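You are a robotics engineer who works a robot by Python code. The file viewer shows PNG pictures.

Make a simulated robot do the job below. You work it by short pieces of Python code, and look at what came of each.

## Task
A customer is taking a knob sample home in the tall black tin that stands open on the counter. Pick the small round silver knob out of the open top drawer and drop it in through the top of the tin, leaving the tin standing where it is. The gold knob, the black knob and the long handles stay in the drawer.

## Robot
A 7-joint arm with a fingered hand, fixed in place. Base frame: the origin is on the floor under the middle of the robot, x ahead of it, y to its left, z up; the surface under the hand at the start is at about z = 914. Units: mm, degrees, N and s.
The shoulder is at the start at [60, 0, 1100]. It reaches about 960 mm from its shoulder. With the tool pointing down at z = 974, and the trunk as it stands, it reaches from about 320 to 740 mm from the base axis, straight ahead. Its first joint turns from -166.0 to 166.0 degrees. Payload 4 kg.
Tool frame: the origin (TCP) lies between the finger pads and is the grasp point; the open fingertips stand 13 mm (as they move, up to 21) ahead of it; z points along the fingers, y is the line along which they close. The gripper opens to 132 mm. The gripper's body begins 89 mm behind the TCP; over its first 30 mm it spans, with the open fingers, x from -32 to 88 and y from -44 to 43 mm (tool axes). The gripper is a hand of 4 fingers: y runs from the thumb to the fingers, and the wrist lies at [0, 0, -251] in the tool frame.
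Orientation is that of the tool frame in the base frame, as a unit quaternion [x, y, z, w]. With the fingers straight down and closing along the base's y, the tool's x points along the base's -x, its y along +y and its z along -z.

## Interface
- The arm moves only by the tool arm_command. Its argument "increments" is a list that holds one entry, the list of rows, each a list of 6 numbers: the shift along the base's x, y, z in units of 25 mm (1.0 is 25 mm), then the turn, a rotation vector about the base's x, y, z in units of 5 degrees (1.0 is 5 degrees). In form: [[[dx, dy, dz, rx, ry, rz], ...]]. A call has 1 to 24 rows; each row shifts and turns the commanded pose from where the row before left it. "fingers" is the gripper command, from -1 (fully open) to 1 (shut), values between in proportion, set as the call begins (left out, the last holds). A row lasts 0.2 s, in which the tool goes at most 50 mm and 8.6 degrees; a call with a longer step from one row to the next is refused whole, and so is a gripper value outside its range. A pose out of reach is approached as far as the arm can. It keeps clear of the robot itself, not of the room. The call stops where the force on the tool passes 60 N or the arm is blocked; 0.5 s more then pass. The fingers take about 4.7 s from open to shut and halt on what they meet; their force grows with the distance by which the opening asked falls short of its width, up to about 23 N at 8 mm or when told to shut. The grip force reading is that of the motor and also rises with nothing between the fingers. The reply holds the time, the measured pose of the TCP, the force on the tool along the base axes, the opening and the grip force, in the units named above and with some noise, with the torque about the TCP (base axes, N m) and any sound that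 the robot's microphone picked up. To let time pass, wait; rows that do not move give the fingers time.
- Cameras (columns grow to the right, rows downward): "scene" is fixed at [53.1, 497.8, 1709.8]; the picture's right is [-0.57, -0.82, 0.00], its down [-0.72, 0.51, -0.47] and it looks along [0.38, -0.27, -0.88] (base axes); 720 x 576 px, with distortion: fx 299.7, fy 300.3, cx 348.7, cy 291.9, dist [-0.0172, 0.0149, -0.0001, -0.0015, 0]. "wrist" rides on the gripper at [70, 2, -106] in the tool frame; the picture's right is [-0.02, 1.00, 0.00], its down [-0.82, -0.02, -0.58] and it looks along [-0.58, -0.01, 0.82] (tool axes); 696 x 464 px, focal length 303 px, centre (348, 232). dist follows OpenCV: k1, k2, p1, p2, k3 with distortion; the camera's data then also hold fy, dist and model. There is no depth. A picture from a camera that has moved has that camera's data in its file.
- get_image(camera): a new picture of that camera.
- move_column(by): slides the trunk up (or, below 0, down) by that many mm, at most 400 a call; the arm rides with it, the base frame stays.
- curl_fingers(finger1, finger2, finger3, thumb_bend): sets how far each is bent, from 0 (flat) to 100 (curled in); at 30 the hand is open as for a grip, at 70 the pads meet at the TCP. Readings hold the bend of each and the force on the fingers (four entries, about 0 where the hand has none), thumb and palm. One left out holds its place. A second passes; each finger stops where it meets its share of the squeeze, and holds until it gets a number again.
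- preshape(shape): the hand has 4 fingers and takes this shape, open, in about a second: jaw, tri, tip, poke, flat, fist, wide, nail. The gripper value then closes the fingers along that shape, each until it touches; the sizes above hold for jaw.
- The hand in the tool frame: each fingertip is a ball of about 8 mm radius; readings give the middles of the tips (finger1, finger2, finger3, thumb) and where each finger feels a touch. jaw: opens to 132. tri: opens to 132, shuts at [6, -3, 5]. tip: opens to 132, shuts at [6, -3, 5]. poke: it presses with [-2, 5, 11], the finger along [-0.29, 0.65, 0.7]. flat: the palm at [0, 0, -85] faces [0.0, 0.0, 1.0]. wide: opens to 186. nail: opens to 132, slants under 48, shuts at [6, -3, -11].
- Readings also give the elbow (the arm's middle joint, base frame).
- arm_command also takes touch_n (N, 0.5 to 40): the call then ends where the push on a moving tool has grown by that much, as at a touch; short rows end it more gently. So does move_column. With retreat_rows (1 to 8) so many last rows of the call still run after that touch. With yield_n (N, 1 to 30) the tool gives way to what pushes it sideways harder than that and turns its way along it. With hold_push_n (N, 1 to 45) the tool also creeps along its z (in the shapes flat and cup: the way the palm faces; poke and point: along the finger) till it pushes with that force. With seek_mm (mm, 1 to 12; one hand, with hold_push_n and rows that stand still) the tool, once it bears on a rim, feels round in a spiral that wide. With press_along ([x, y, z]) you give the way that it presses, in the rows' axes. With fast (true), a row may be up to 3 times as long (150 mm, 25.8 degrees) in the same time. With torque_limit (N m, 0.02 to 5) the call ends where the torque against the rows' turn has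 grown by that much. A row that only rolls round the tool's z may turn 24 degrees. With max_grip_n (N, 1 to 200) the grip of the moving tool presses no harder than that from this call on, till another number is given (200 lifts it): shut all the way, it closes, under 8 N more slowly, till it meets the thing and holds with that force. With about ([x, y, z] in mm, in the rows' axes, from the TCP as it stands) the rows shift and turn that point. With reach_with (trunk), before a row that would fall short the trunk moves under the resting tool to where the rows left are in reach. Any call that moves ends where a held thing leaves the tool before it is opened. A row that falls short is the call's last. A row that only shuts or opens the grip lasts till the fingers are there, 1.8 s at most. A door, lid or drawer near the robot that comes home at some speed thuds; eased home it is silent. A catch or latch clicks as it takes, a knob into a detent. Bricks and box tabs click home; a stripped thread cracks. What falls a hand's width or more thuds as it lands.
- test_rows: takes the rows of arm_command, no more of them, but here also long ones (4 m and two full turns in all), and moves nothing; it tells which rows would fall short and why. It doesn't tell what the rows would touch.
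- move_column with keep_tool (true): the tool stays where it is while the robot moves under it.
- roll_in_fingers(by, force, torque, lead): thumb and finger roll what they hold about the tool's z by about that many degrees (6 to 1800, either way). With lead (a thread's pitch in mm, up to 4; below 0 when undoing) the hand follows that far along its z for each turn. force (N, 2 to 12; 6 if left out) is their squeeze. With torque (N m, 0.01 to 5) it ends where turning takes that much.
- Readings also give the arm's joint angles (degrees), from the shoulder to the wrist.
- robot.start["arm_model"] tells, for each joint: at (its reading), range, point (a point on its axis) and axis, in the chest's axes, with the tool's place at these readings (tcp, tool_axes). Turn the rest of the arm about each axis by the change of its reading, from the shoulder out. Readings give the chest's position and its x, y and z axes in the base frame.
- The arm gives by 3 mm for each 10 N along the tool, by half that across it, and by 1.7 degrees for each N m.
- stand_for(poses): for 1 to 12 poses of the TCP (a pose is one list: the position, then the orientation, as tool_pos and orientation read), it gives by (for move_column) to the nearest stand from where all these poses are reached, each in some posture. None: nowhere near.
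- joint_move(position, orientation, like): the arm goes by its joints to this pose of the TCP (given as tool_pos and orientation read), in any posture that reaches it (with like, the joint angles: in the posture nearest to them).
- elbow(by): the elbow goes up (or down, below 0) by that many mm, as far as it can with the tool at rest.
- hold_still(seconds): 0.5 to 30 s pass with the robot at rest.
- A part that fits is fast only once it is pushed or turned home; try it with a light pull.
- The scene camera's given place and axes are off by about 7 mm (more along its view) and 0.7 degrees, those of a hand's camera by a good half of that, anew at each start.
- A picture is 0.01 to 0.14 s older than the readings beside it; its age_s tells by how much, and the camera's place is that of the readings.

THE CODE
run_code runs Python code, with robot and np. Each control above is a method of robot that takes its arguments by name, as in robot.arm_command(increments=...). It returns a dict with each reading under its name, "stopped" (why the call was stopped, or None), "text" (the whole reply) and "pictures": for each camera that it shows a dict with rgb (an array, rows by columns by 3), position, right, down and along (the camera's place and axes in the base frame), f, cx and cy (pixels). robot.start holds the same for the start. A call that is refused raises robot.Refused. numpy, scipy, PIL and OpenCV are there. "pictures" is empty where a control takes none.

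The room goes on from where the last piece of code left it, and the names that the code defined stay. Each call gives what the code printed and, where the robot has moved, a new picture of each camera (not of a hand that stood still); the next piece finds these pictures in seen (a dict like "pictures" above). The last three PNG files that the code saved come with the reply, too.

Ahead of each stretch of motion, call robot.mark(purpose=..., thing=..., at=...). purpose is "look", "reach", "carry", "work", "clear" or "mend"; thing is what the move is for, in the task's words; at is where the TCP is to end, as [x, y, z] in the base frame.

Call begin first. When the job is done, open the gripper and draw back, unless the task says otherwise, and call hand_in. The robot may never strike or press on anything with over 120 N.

Request:
begin()

```text
The code runs in /workdir/runs/start0.
t: 0.0
tool_pos: [286.5, 179.3, 1391.7]
orientation: [0.0, 1.0, 0.0, 0.002]
force: [0.2, 0.9, -0.8]
ft_torque: [-0.03, -0.01, 0.03]
gripper_width: 131.9
grip_force: 0.0
shape: jaw
bend: [30.0, 30.0, 30.0, 30.0]
finger forces: [0.0, 0.0, 0.0, 0.0, 0.1, 0.0]
fingertips: [[17.7, 73.9, 5.6], [-17.8, 74.3, 5.0], [-19.0, -73.1, 5.4], [17.2, -74.9, 5.0]]
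joint angles: [-49.2, -5.2, -9.1, 70.3, -1.0, 114.7, -50.4]
elbow: [67.2, -1.4, 1472.2]
trunk travel left (down, up): [-545.0, 45.0]
chest position: [-0.0, 0.3, 1100.3]
chest axes: [[1.0, -0.0002, -0.0001], [0.0002, 1.0, -0.0001], [0.0001, 0.0001, 1.0]]
at 0 s; pictures: scene, wrist
```

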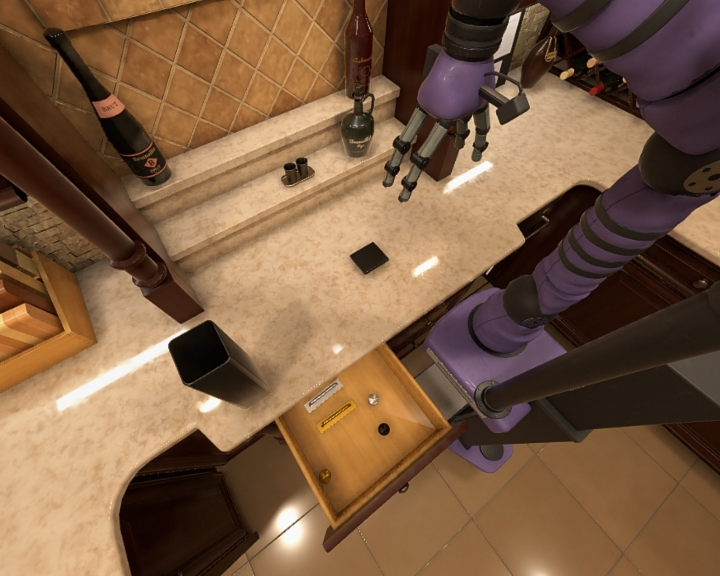

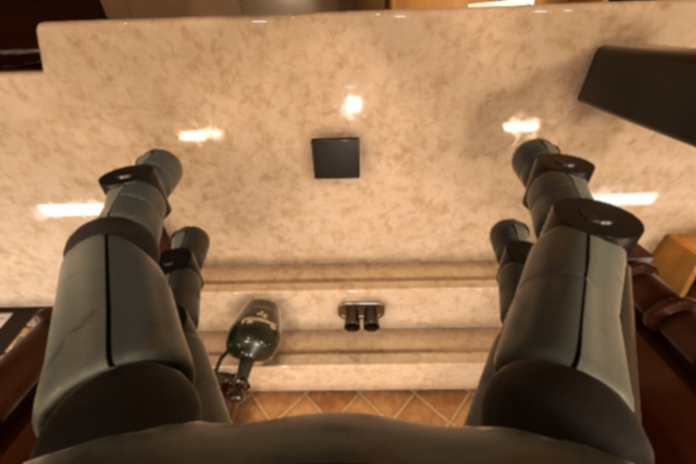

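```python
import numpy as np, cv2
from PIL import Image
st=robot.start
print({k:v for k,v in st.items() if k not in('pictures','text')})
for c,p in st['pictures'].items():
    print(c,{k:v for k,v in p.items() if k!='rgb'})
S0=st['pictures']['scene'];W0=st['pictures']['wrist']
def crop(p,x0,y0,x1,y1,s,name):
    im=Image.fromarray(np.asarray(p['rgb']).astype(np.uint8)).crop((x0,y0,x1,y1)).resize(((x1-x0)*s,(y1-y0)*s),Image.BICUBIC)
    im.save(name)
crop(S0,260,330,480,560,5,'a.png')
crop(S0,140,280,300,440,6,'b.png')
crop(S0,0,0,720,576,2,'c.png')
```

```text
{'stopped': None, 't': 0.0, 'tool_pos': [286.5, 179.3, 1391.7], 'orientation': [0.0, 1.0, 0.0, 0.002], 'force': [0.2, 0.9, -0.8], 'ft_torque': [-0.03, -0.01, 0.03], 'gripper_width': 131.9, 'grip_force': 0.0, 'shape': 'jaw', 'bend': [30.0, 30.0, 30.0, 30.0], 'finger forces': [0.0, 0.0, 0.0, 0.0, 0.1, 0.0], 'fingertips': [[17.7, 73.9, 5.6], [-17.8, 74.3, 5.0], [-19.0, -73.1, 5.4], [17.2, -74.9, 5.0]], 'joint angles': [-49.2, -5.2, -9.1, 70.3, -1.0, 114.7, -50.4], 'elbow': [67.2, -1.4, 1472.2], 'trunk travel left (down, up)': [-545.0, 45.0], 'chest position': [-0.0, 0.3, 1100.3], 'chest axes': [[1.0, -0.0002, -0.0001], [0.0002, 1.0, -0.0001], [0.0001, 0.0001, 1.0]], 'arm_model': {'at': [-49.15, -5.17, -9.09, 70.32, -1.01, 114.74, -50.36], 'range': [[-164.0, 164.0], [-84.0, 118.0], [-147.0, 147.0], [2.0, 147.0], [-164.0, 164.0], [-115.0, 115.0], [-172.0, 172.0]], 'point': [[59.9, -0.1, -165.4], [59.9, -0.1, 0.2], [53.3, -7.6, 110.6], [66.7, -1.2, 371.6], [128.8, 49.6, 450.0], [285.7, 179.9, 544.2], [285.8, 179.9, 474.2]], 'axis': [[0.0001, 0.0001, -1.0], [-0.7564, 0.6541, 0.0], [-0.059, -0.0682, 0.9959], [-0.644, 0.7649, 0.0142], [0.6983, 0.5801, 0.4192], [-0.6384, 0.7697, -0.0018], [0.0017, -0.0009, -1.0]], 'slides':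 [False, False, False, False, False, False, False], 'tcp': [286.1, 179.7, 292.9], 'tool_axes': [[-1.0, -0.0005, -0.0017], [-0.0005, 1.0, -0.0009], [0.0017, -0.0009, -1.0]]}}
scene {'position': array([  53.1,  497.8, 1709.8]), 'right': array([-0.5743, -0.8187,  0.    ]), 'down': array([-0.7226,  0.5069, -0.47  ]), 'along': array([ 0.3848, -0.2699, -0.8827]), 'f': 299.7, 'cx': 348.7, 'cy': 291.9, 'fy': 300.3, 'dist': array([-0.0172,  0.0149, -0.0001, -0.0015,  0.    ]), 'model': 'radial', 'age_s': 0.034}
wrist {'position': array([ 216.5,  182.5, 1499.4]), 'right': array([ 2.560e-02,  9.997e-01, -7.000e-04]), 'down': array([ 0.8147, -0.0205,  0.5795]), 'along': array([ 0.5793, -0.0153, -0.815 ]), 'f': 302.7, 'cx': 348.0, 'cy': 232.0, 'age_s': 0.039}
at 0 s; pictures: a.png, b.png, c.png
```

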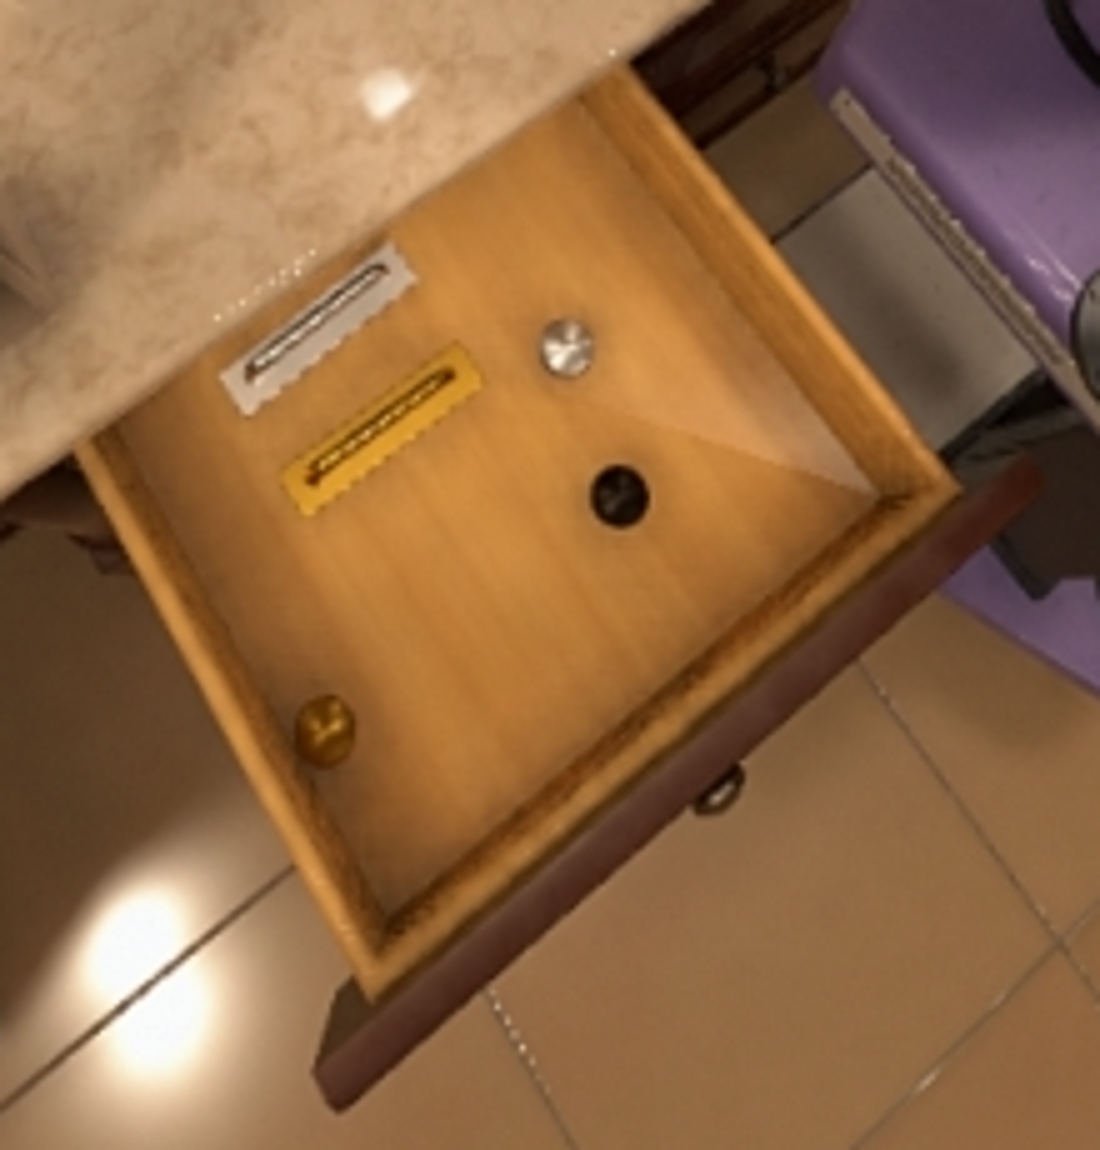

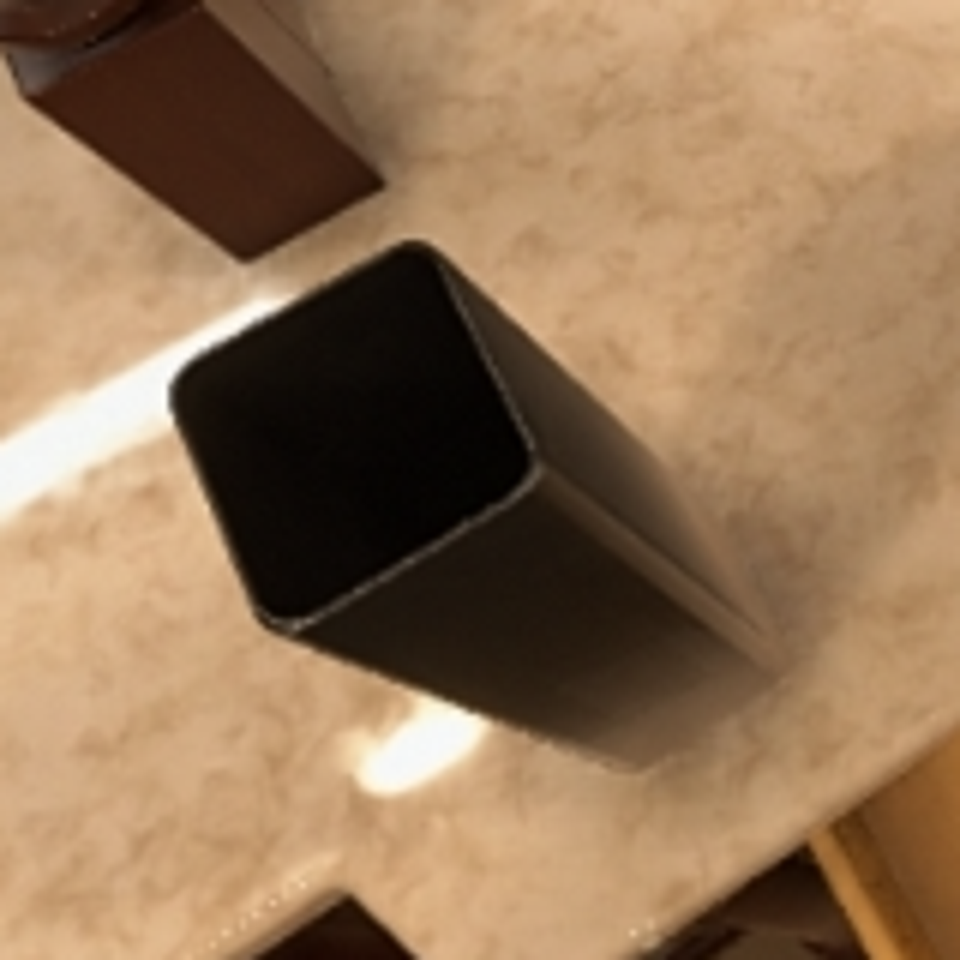

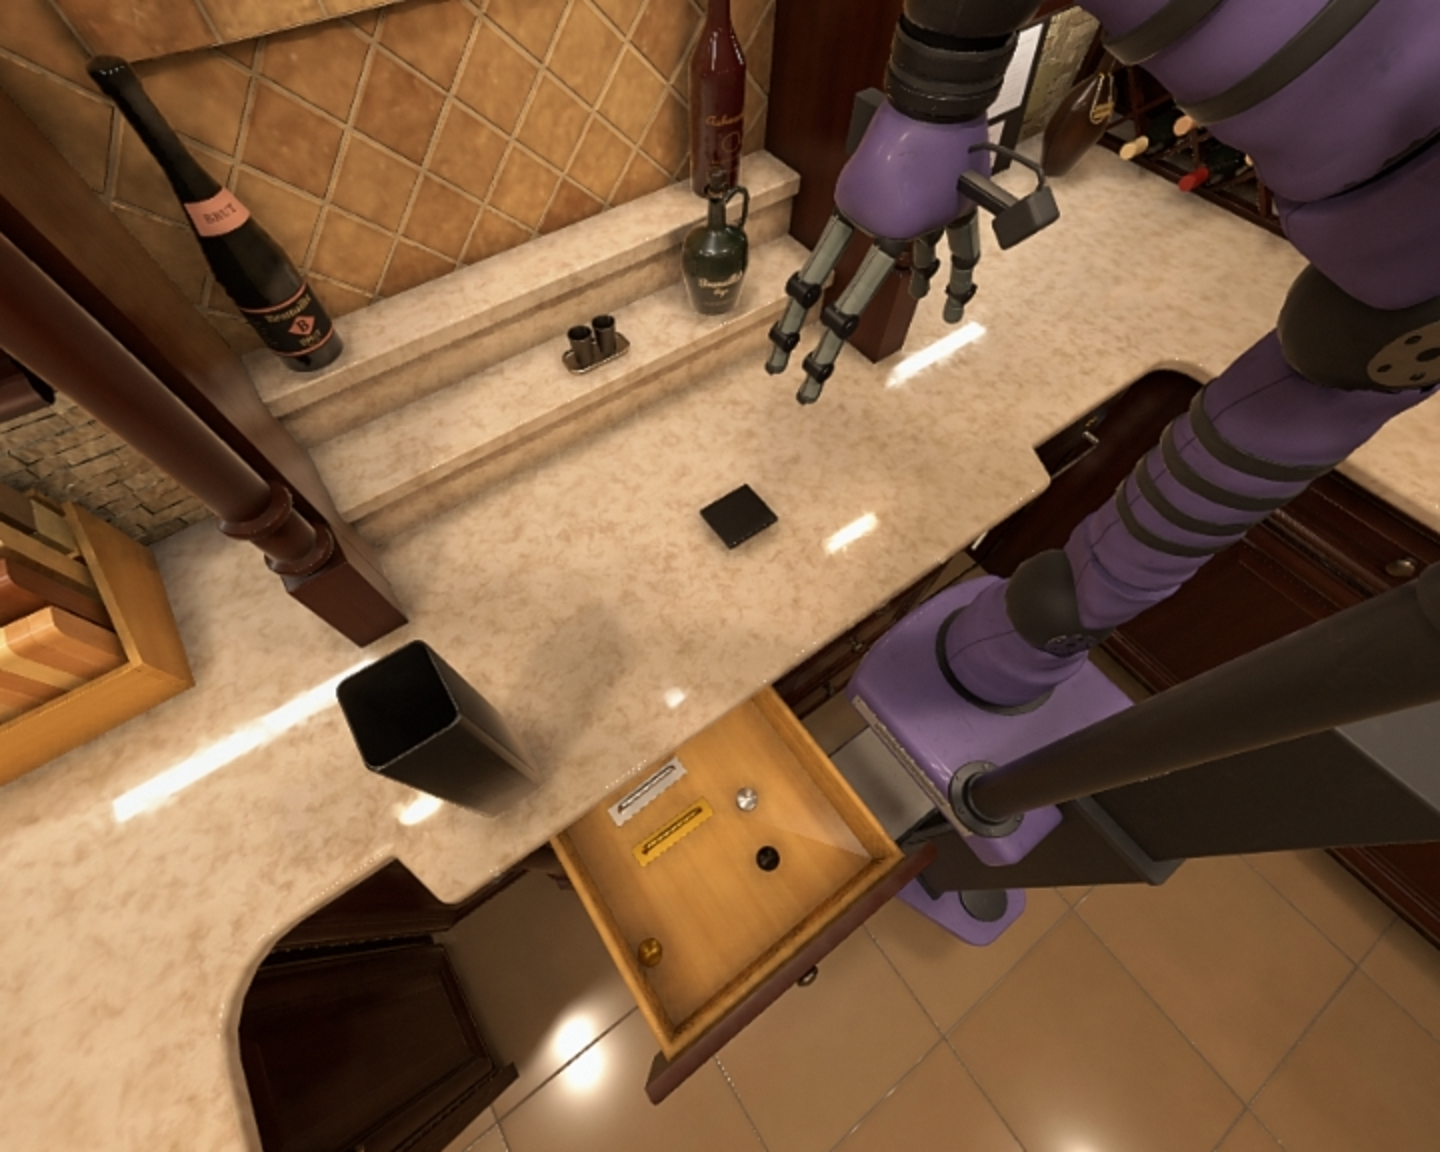

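```python
def ray(p,u,v):
    if 'dist' in p and p.get('dist') is not None:
        K=np.array([[p['f'],0,p['cx']],[0,p.get('fy',p['f']),p['cy']],[0,0,1]])
        x,y=cv2.undistortPoints(np.array([[[u,v]]],float),K,np.array(p['dist'],float))[0,0]
    else:
        x=(u-p['cx'])/p['f'];y=(v-p['cy'])/p['f']
    d=np.array(p['along'])+x*np.array(p['right'])+y*np.array(p['down'])
    return np.array(p['position'],float),d/np.linalg.norm(d)
def atz(p,u,v,z):
    o,d=ray(p,u,v);return o+d*(z-o[2])/d[2]
def proj(p,P):
    d=np.array(P,float)-np.array(p['position'])
    X=np.array([d@p['right'],d@p['down'],d@p['along']])
    K=np.array([[p['f'],0,p['cx']],[0,p.get('fy',p['f']),p['cy']],[0,0,1]])
    dist=np.array(p['dist'],float) if p.get('dist') is not None else np.zeros(5)
    return cv2.projectPoints(X.reshape(1,1,3),np.zeros(3),np.zeros(3),K,dist)[0].ravel()
def tri(*rs):
    A=np.zeros((3,3));b=np.zeros(3)
    for o,d in rs:
        M=np.eye(3)-np.outer(d,d);A+=M;b+=M@o
    P=np.linalg.solve(A,b)
    return P,[np.linalg.norm(np.cross(P-o,d)) for o,d in rs]
np.set_printoptions(precision=1,suppress=True)
A=lambda x,y:(260+(x+.5)/5-.5,330+(y+.5)/5-.5)
B=lambda x,y:(140+(x+.5)/6-.5,280+(y+.5)/6-.5)
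print('lid',tri(ray(S0,369,257.5),ray(W0,336,157.5)))
print('lid z914', atz(S0,369,257.5,920),atz(W0,336,157.5,920))
print('counter edge',[atz(S0,*q,914) for q in [(228,449),(276,417),(385,341),(522,241)]])
print('counter edge wrist',[atz(W0,*q,914) for q in [(42,24),(260,19),(400,14),(540,10)]])
for z in (880,860,840,800,780,760):
    print(z,'silver',atz(S0,*A(567,348),z),'black',atz(S0,*A(620,496),z),'gold',atz(S0,*A(325,730),z))
for z in (880,860):
    print(z,'rim',[atz(S0,*A(*q),z) for q in [(628,62),(957,488),(372,1000),(75,445)]])
for z in (800,780,760):
    print(z,'floor',[atz(S0,*A(*q),z) for q in [(578,100),(880,497),(392,915),(125,430)]])
print('tin base',[atz(S0,*B(*q),914) for q in [(785,675),(635,775)]])
for z in (1100,1150,1200):
    print(z,'tin top',[atz(S0,*B(*q),z) for q in [(545,470),(280,645),(160,385),(425,230)]])
print('tin base wrist',[atz(W0,*q,914) for q in [(600,45),(578,98)]])
```

```text
lid (array([429.2, 156.3, 972.8]), [np.float64(4.752868509427293), np.float64(4.752868509427345)])
lid z914 [461.6 132.4 920. ] [445.1 152.3 920. ]
counter edge [array([220.2, 727.9, 914. ]), array([217.2, 601.5, 914. ]), array([216.3, 260.4, 914. ]), array([ 225.2, -328.2,  914. ])]
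counter edge wrist [array([ 213.4, -306. ,  914. ]), array([215.8,  42.9, 914. ]), array([215.1, 263.8, 914. ]), array([215.6, 481.6, 914. ])]
880 silver [115.6 375.4 880. ] black [ 43.2 396.6 880. ] gold [ 43.8 573.7 880. ]
860 silver [117.1 372.4 860. ] black [ 43.  394.1 860. ] gold [ 43.6 575.6 860. ]
840 silver [118.6 369.5 840. ] black [ 42.7 391.7 840. ] gold [ 43.4 577.4 840. ]
800 silver [121.7 363.6 800. ] black [ 42.2 386.8 800. ] gold [ 42.9 581.  800. ]
780 silver [123.2 360.6 780. ] black [ 42.  384.4 780. ] gold [ 42.7 582.9 780. ]
760 silver [124.7 357.7 760. ] black [ 41.8 381.9 760. ] gold [ 42.5 584.7 760. ]
880 rim [array([220.6, 251.7, 880. ]), array([-52.8, 254.2, 880. ]), array([-54.1, 612. , 880. ]), array([222.9, 610.7, 880. ])]
860 rim [array([224.7, 245.7, 860. ]), array([-55.3, 248.3, 860. ]), array([-56.7, 614.7, 860. ]), array([227. , 613.5, 860. ])]
800 floor [array([235.4, 268.8, 800. ]), array([-41.6, 269. , 800. ]), array([-42.2, 596.4, 800. ]), array([230. , 594.7, 800. ])]
780 floor [array([239.4, 263.8, 780. ]), array([-43.6, 263.9, 780. ]), array([-44.3, 598.5, 780. ]), array([233.9, 596.8, 780. ])]
760 floor [array([243.4, 258.7, 760. ]), array([-45.7, 258.9, 760. ]), array([-46.4, 600.7, 760. ]), array([237.8, 599. , 760. ])]
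tin base [array([277.7, 584.7, 914. ]), array([277.8, 654.9, 914. ])]
1100 tin top [array([ 332.9,  599.9, 1100. ]), array([ 329. ,  696.2, 1100. ]), array([ 438.9,  698.4, 1100. ]), array([ 440.9,  598.3, 1100. ])]
1150 tin top [array([ 310. ,  591.6, 1150. ]), array([ 306.4,  679.9, 1150. ]), array([ 407.2,  682. , 1150. ]), array([ 409.1,  590.1, 1150. ])]
1200 tin top [array([ 287. ,  583.2, 1200. ]), array([ 283.7,  663.7, 1200. ]), array([ 375.6,  665.5, 1200. ]), array([ 377.3,  581.8, 1200. ])]
tin base wrist [array([265. , 596.3, 914. ]), array([346.5, 593.9, 914. ])]
at 0 s; pictures: none, as the robot has not moved
```

```python
from scipy.spatial.transform import Rotation as R, Slerp
R0=R.from_quat(st['orientation']);P0=np.array(st['tool_pos'])
im=cv2.resize(np.ascontiguousarray(S0['rgb'][100:220,360:540]),None,fx=6,fy=6,interpolation=cv2.INTER_CUBIC)
for t in st['fingertips']:
    q=proj(S0,P0+R0.apply(t));print(q)
    cv2.circle(im,(int((q[0]-360+.5)*6),int((q[1]-100+.5)*6)),4,(0,255,0),-1)
Image.fromarray(im).save('a.png')
crop(S0,355,385,400,440,18,'b.png')
for z in (750,800,850): print('mast',atz(S0,487,398,z),'platform corners',atz(S0,424,347,z),atz(S0,500,432,z))
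print('pillar',atz(S0,*B(245,262),914),atz(S0,*B(387,183),914))
print('gold handle',[atz(S0,*A(*q),790) for q in [(460,342),(485,385),(305,518),(280,472)]])
print('silver handle',[atz(S0,*A(*q),790) for q in [(392,242),(418,280),(245,418),(220,378)]])
def ori(yaw,lean=0,az=67):
    a=np.radians(az);ax=np.array([np.sin(a),-np.cos(a),0])
    return R.from_rotvec(ax*np.radians(lean))*R.from_euler('z',yaw,degrees=True)*R.from_quat([0,1,0,0])
print(ori(0,30).apply([0,0,1])*100)
for yaw in (0,67,-90,-113):
    print(yaw,'grasp',robot.stand_for(poses=[[122,363,795]+list(ori(yaw).as_quat())])['text'])
    for lean in (0,15,20,25,30,40):
        print('   ',lean,robot.stand_for(poses=[[320,625,1250]+list(ori(yaw,lean).as_quat())])['text'])
```

```text
[401.2 203.9]
[385.8 189.2]
[455.8 151.9]
[472.8 163.7]
mast [-73.8  67.9 750. ] platform corners [159.3 118.5 750. ] [-161.5  107.7  750. ]
mast [-67.2  90.3 800. ] platform corners [153.7 138.3 800. ] [-150.4  128.   800. ]
mast [-60.6 112.7 850. ] platform corners [148.2 158.  850. ] [-139.2  148.4  850. ]
pillar [592.9 705.8 914. ] [593.1 634.3 914. ]
gold handle [array([161.2, 411.4, 790. ]), array([133.5, 413.3, 790. ]), array([134.3, 536.1, 790. ]), array([162.4, 535. , 790. ])]
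silver handle [array([231.9, 411.7, 790. ]), array([204.5, 411.5, 790. ]), array([198.1, 536.3, 790. ]), array([224.9, 536.8, 790. ])]
[ 19.5  46.  -86.6]
0 grasp by: 0.0
    0 by: None
    15 by: None
    20 by: None
    25 by: None
    30 by: 0.0
    40 by: 0.0
67 grasp by: 0.0
    0 by: None
    15 by: None
    20 by: None
    25 by: None
    30 by: 0.0
    40 by: 0.0
-90 grasp by: 0.0
    0 by: None
    15 by: None
    20 by: None
    25 by: None
    30 by: 0.0
    40 by: 0.0
-113 grasp by: 0.0
    0 by: None
    15 by: None
    20 by: None
    25 by: None
    30 by: 0.0
    40 by: 0.0
at 0 s; pictures: scene, wrist, a.png, b.png
```

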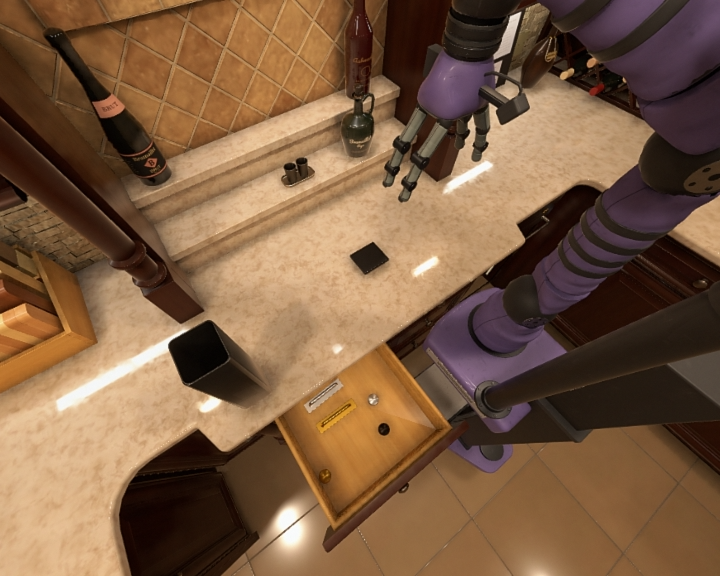

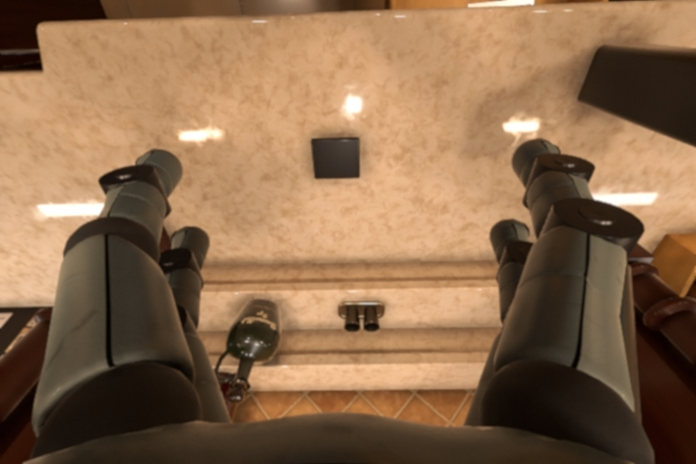

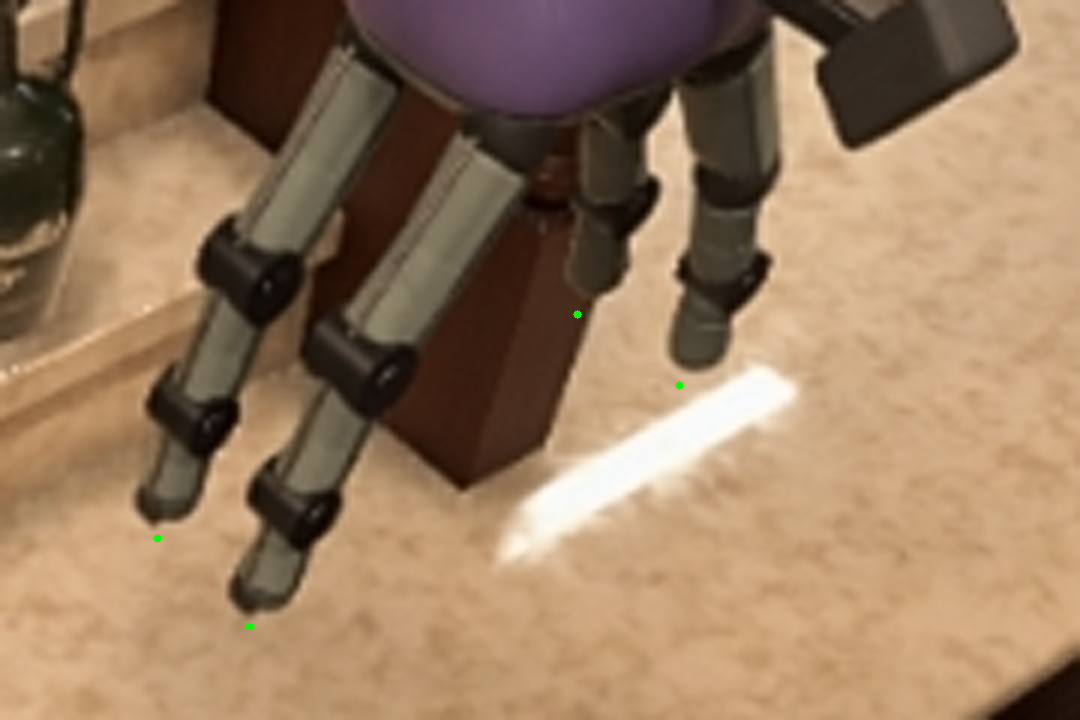

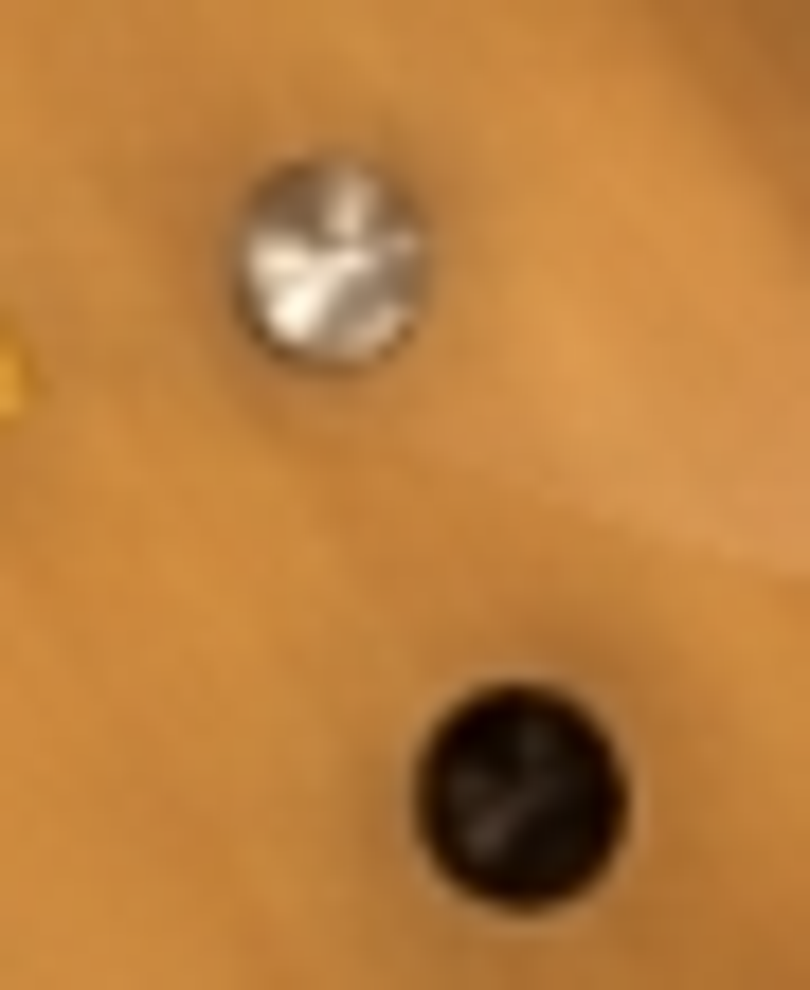

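```python
from scipy.interpolate import PchipInterpolator, CubicSpline
def rows_for(wps,vmax=38,wmax=6.5,n=None):
    # wps: list of (pos,Rotation), first is the present commanded pose; smooth, eased
    P=np.array([w[0] for w in wps],float);Rs=R.concatenate([w[1] for w in wps])
    seg=[max(np.linalg.norm(P[i+1]-P[i])/vmax,np.degrees((Rs[i+1]*Rs[i].inv()).magnitude())/wmax,1e-3) for i in range(len(P)-1)]
    s=np.r_[0,np.cumsum(seg)];L=s[-1]
    fp=PchipInterpolator(s,P) if len(P)>2 else (lambda t:P[0]+np.outer(t/L,P[1]-P[0]))
    fr=Slerp(s,Rs)
    if n is None:n=int(np.ceil(L+2))
    w=np.array([min(1,(i+1)/3,(n-i)/3) for i in range(n)]);t=np.clip(np.r_[0,np.cumsum(w)]/w.sum()*L,0,L)
    pp=fp(t);rr=fr(t)
    return [[float(x) for x in np.r_[(pp[i+1]-pp[i])/25,np.degrees((rr[i+1]*rr[i].inv()).as_rotvec())/5]] for i in range(n)]
def show(r):
    for k in ('stopped','t','tool_pos','orientation','force','gripper_width','grip_force','shape','bend','finger forces','fingertips','joint angles','elbow','chest position'):
        print(k,r.get(k))
    ex=[k for k in r if k not in st and k not in('pictures','text')]
    for k in ex:print(k,r[k])
G=ori(67)
rows1=rows_for([(P0,R0),([150,335,1010],G)])
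print(len(rows1),robot.test_rows(increments=[rows1])['text'])
def long(wps):
    return [[float(x) for x in np.r_[(np.array(b[0],float)-a[0])/25,np.degrees((b[1]*a[1].inv()).as_rotvec())/5]] for a,b in zip(wps[:-1],wps[1:])]
print(robot.test_rows(increments=[long([(P0,R0),([150,335,1010],G),([120,370,890],G),([120,370,790],G),([120,370,960],G),([190,450,1270],ori(67,22)),([320,630,1270],ori(67,33)),([320,630,1235],ori(67,33))])])['text'])
```

```text
14 every row is in reach
fingertips at the last pose, as now bent (base frame): [[74.0, 348.0, 1006.0], [88.0, 381.0, 1006.0], [225.0, 323.0, 1006.0], [211.0, 290.0, 1006.0]]
every row is in reach
fingertips at the last pose, as now bent (base frame): [[247.0, 648.0, 1221.0], [259.0, 676.0, 1241.0], [395.0, 618.0, 1241.0], [383.0, 590.0, 1222.0]]
at 0 s; pictures: scene, wrist
```

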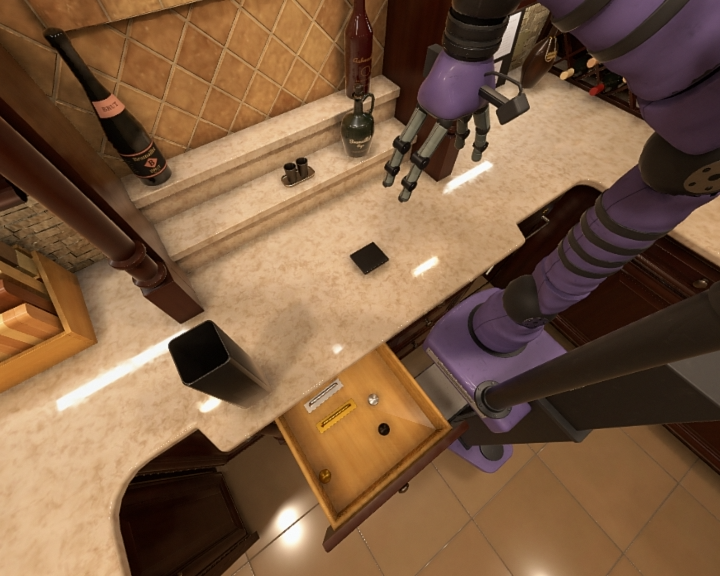

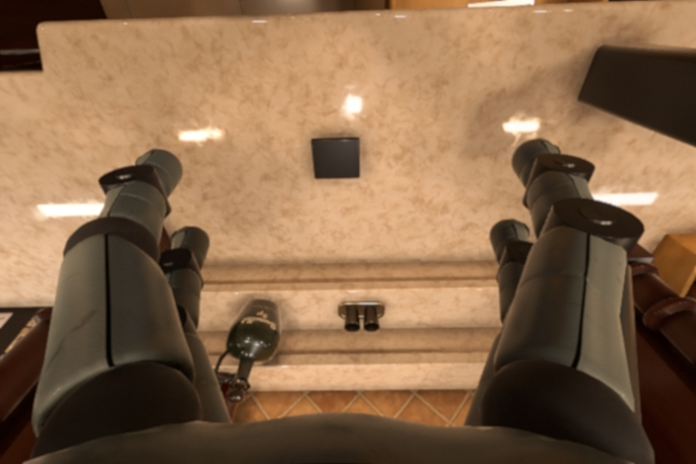

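```python
robot.mark(purpose="reach",thing="small round silver knob",at=[120,368,805])
r=robot.preshape(shape="tri");print(r['fingertips'])
r1=robot.arm_command(increments=[rows1],fingers=0.0)
cur=(np.array([150,335,1010.]),G)
show(r1)
```

```text
[[17.7, 73.9, 5.6], [-17.8, 74.3, 5.0], [-19.0, -73.1, 5.4], [17.2, -74.9, 5.0]]
stopped None
t 4.3
tool_pos [148.5, 336.2, 1008.8]
orientation [-0.551, 0.835, -0.001, -0.002]
force [1.3, 0.7, 0.5]
gripper_width 65.7
grip_force 0.1
shape tri
bend [50.0, 50.0, 50.0, 50.0]
finger forces [0.0, 0.0, 0.0, 0.0, 0.1, 0.0]
fingertips [[17.3, 41.0, 4.6], [-17.9, 41.7, 5.2], [-17.9, -41.1, 5.0], [18.3, -40.1, 4.7]]
joint angles [-65.3, 7.1, 10.7, 126.5, -1.7, 46.6, -79.7]
elbow [89.6, 80.1, 1464.5]
chest position [-0.0, 0.2, 1100.3]
joints allow a turn about the tool's z of [260.0, -90.0]
at 4 s; pictures: scene, wrist
```

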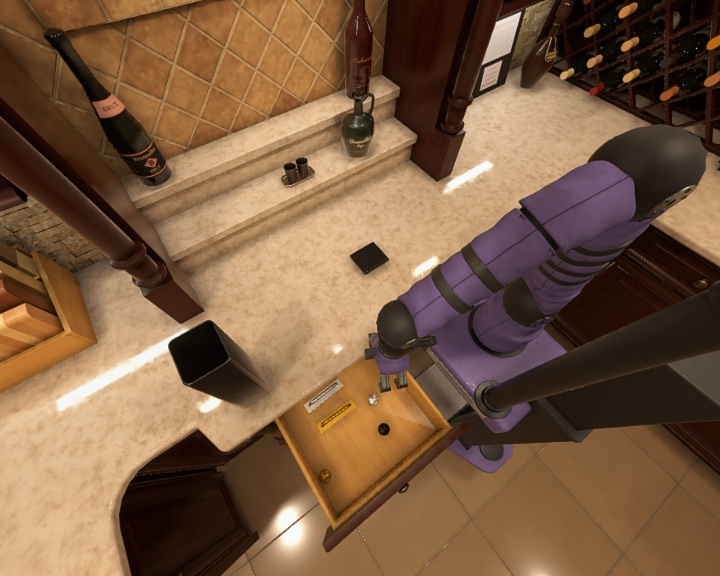

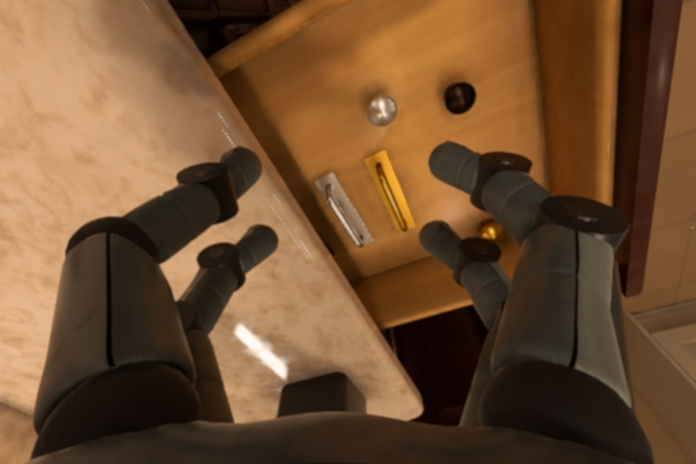

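```python
W1=seen['wrist'];S1=seen['scene']
print({k:v for k,v in W1.items() if k!='rgb'})
crop(W1,300,60,520,260,5,'a.png')
crop(W1,355,85,410,135,16,'b.png')
crop(W1,0,0,696,464,2,'c.png')
print(tri(ray(S0,373,399),ray(W1,381,109)))
print(tri(ray(S0,383.5,428.8),ray(W1,459.5,97)))
```

```text
{'position': array([ 118.6,  272.3, 1115.6]), 'right': array([-0.9,  0.4,  0. ]), 'down': array([0.3, 0.7, 0.6]), 'along': array([ 0.2,  0.5, -0.8]), 'f': 302.7, 'cx': 348.0, 'cy': 232.0, 'age_s': 0.019}
(array([121.3, 359.2, 775.8]), [np.float64(2.6687964942492766), np.float64(2.668796494249261)])
(array([ 40.7, 383.1, 773.7]), [np.float64(1.5267490237171712), np.float64(1.5267490237171533)])
at 4 s; pictures: a.png, b.png, c.png
```

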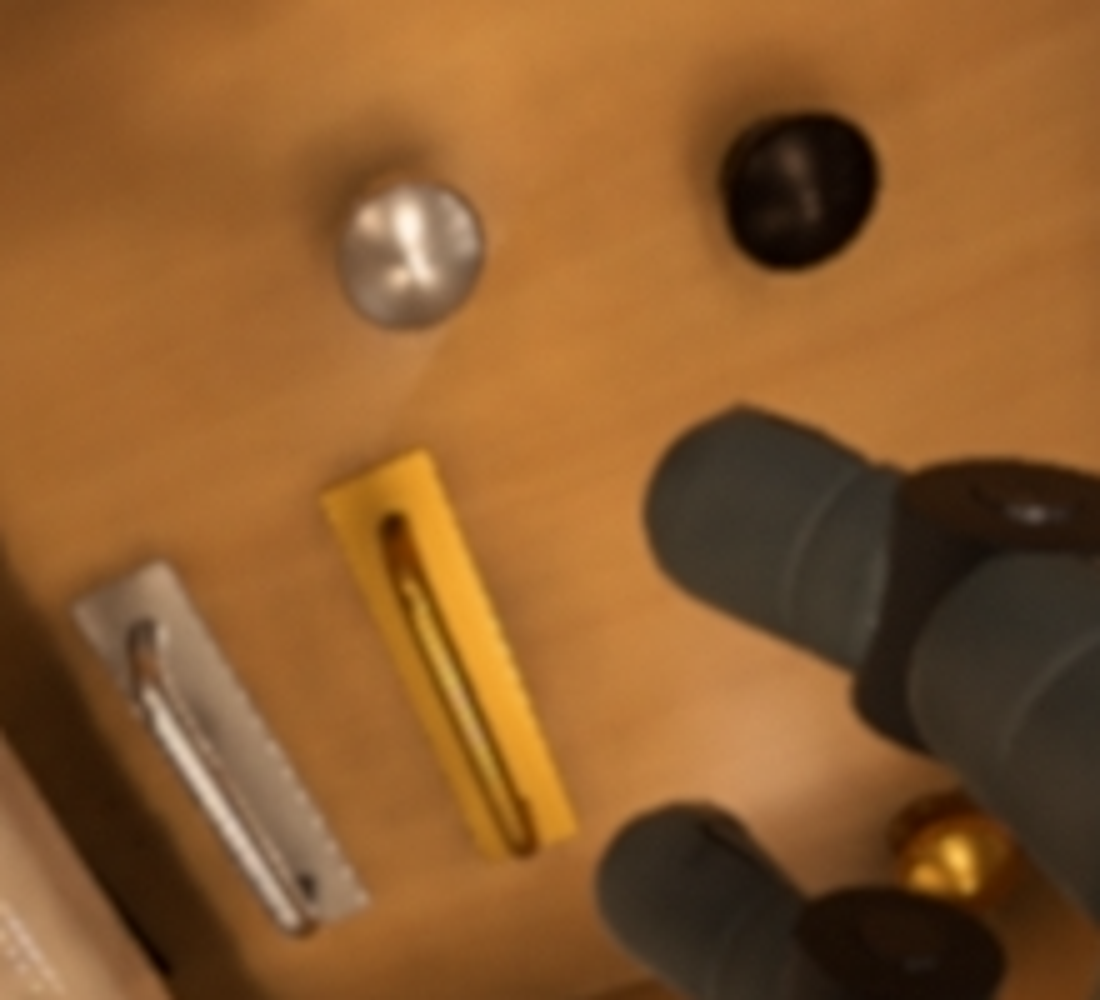

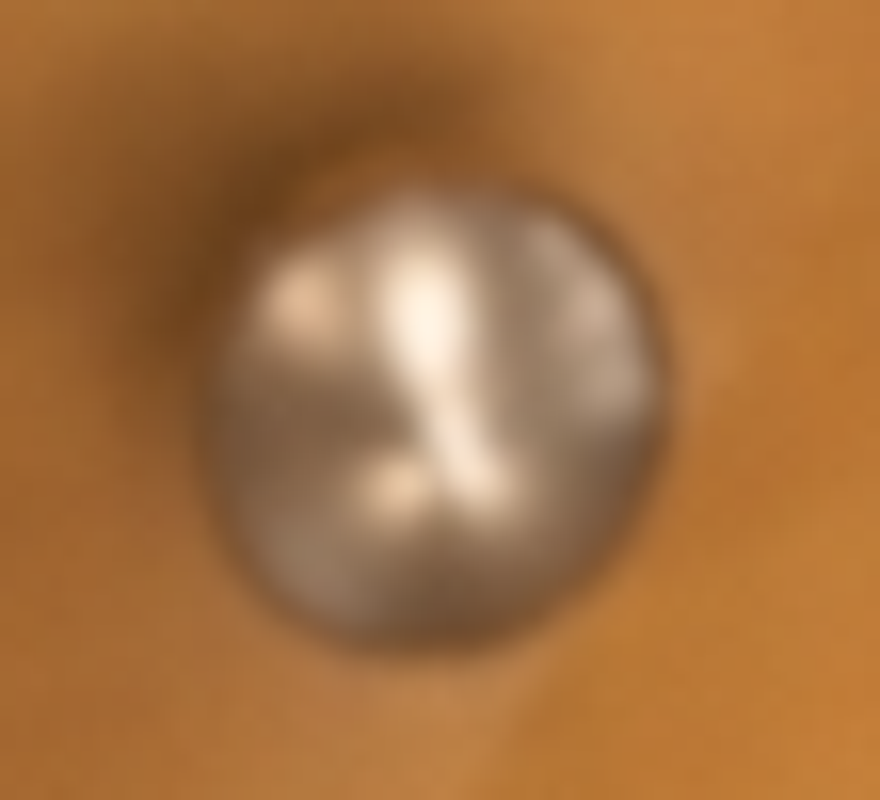

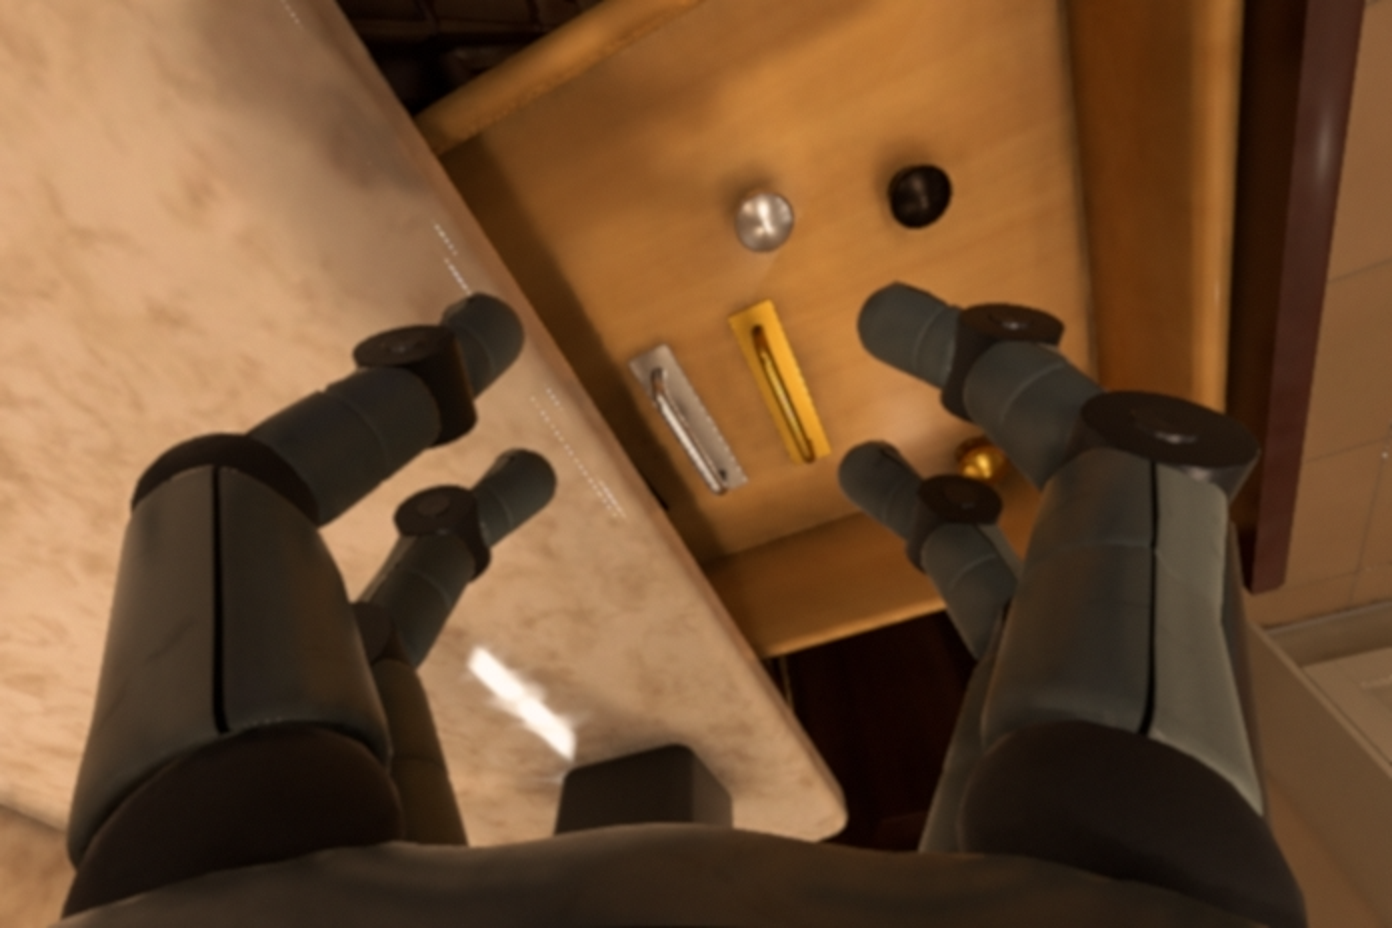

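```python
for z in (914,900,885):print(z,[atz(W1,*q,z) for q in [(169,0),(208,60),(380,328),(423,403)]])
print('tin base',[atz(W1,*q,914) for q in [(284,384),(343,371),(366,398)]])
def overlay(W,r,name,box=(180,100,520,300),s=4,pts=()):
    x0,y0,x1,y1=box
    im=cv2.resize(np.ascontiguousarray(W['rgb'][y0:y1,x0:x1]),None,fx=s,fy=s,interpolation=cv2.INTER_CUBIC)
    Rr=R.from_quat(r['orientation']);Pr=np.array(r['tool_pos'])
    for t in r['fingertips']:
        P=Pr+Rr.apply(t);q=proj(W,P);d=(P-W['position'])@W['along']
        c=(int((q[0]-x0+.5)*s),int((q[1]-y0+.5)*s))
        cv2.circle(im,c,int(8*W['f']/d*s),(0,255,0),1);cv2.circle(im,c,2,(0,255,0),-1)
    for P in pts:
        q=proj(W,P);cv2.circle(im,(int((q[0]-x0+.5)*s),int((q[1]-y0+.5)*s)),2,(255,0,0),-1)
    Image.fromarray(im).save(name)
overlay(W1,r1,'a.png');overlay(W0,st,'b.png',(100,100,600,300),3)
```

```text
914 [array([200.7, 225.5, 914. ]), array([200.2, 256.2, 914. ]), array([198.3, 527.2, 914. ]), array([203.4, 700.9, 914. ])]
900 [array([206.4, 222.2, 900. ]), array([205.9, 255.1, 900. ]), array([203.9, 544.9, 900. ]), array([209.3, 730.6, 900. ])]
885 [array([212.5, 218.7, 885. ]), array([212. , 253.9, 885. ]), array([209.8, 563.9, 885. ]), array([215.6, 762.5, 885. ])]
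tin base [array([348.2, 580. , 914. ]), array([268.2, 584.6, 914. ]), array([268.2, 655.9, 914. ])]
at 4 s; pictures: a.png, b.png
```

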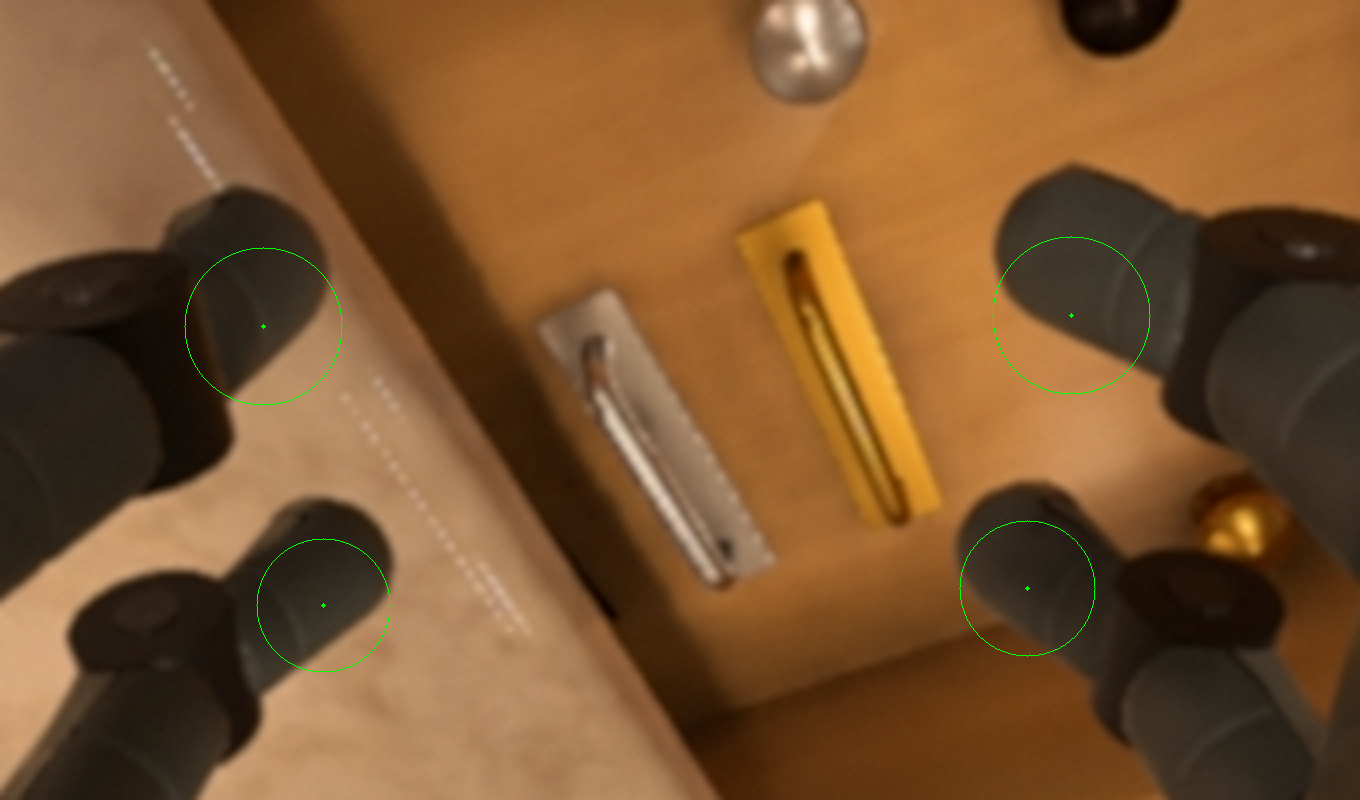

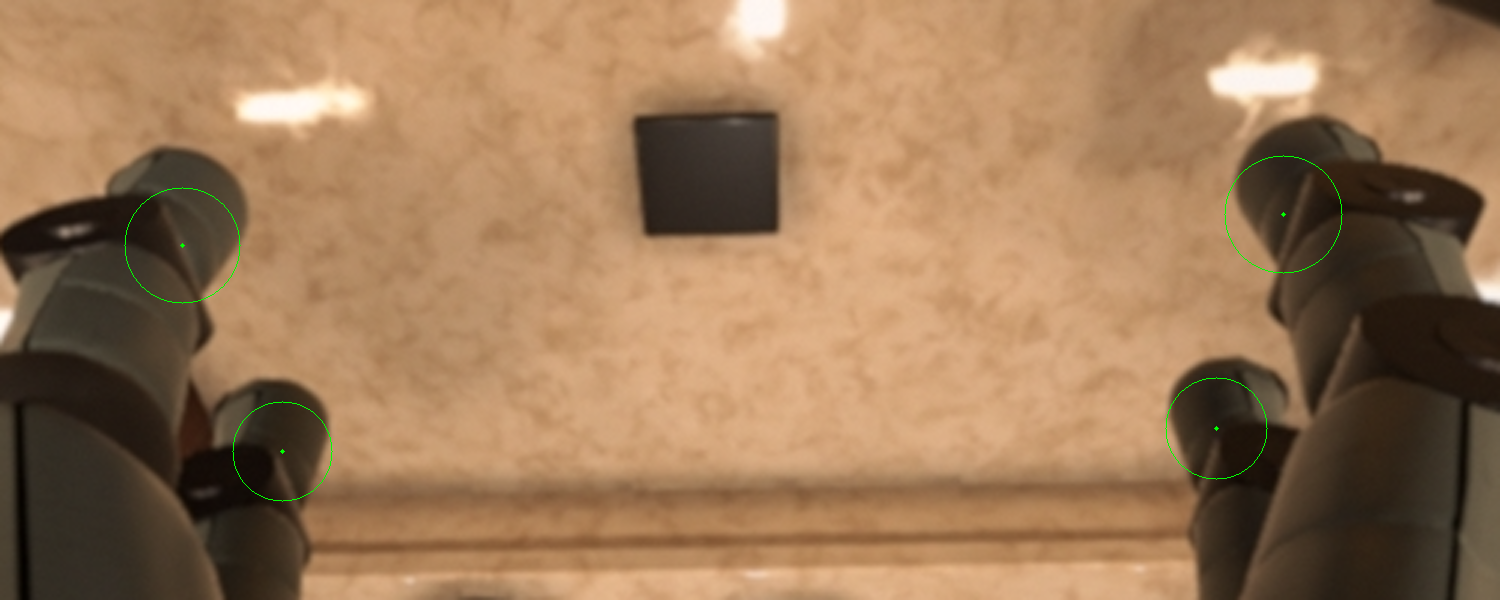

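```python
crop(S0,340,235,400,285,14,'a.png')
crop(W0,300,125,370,190,12,'b.png')
crop(S0,295,370,365,440,14,'c.png')
```

```text
at 4 s; pictures: a.png, b.png, c.png
```

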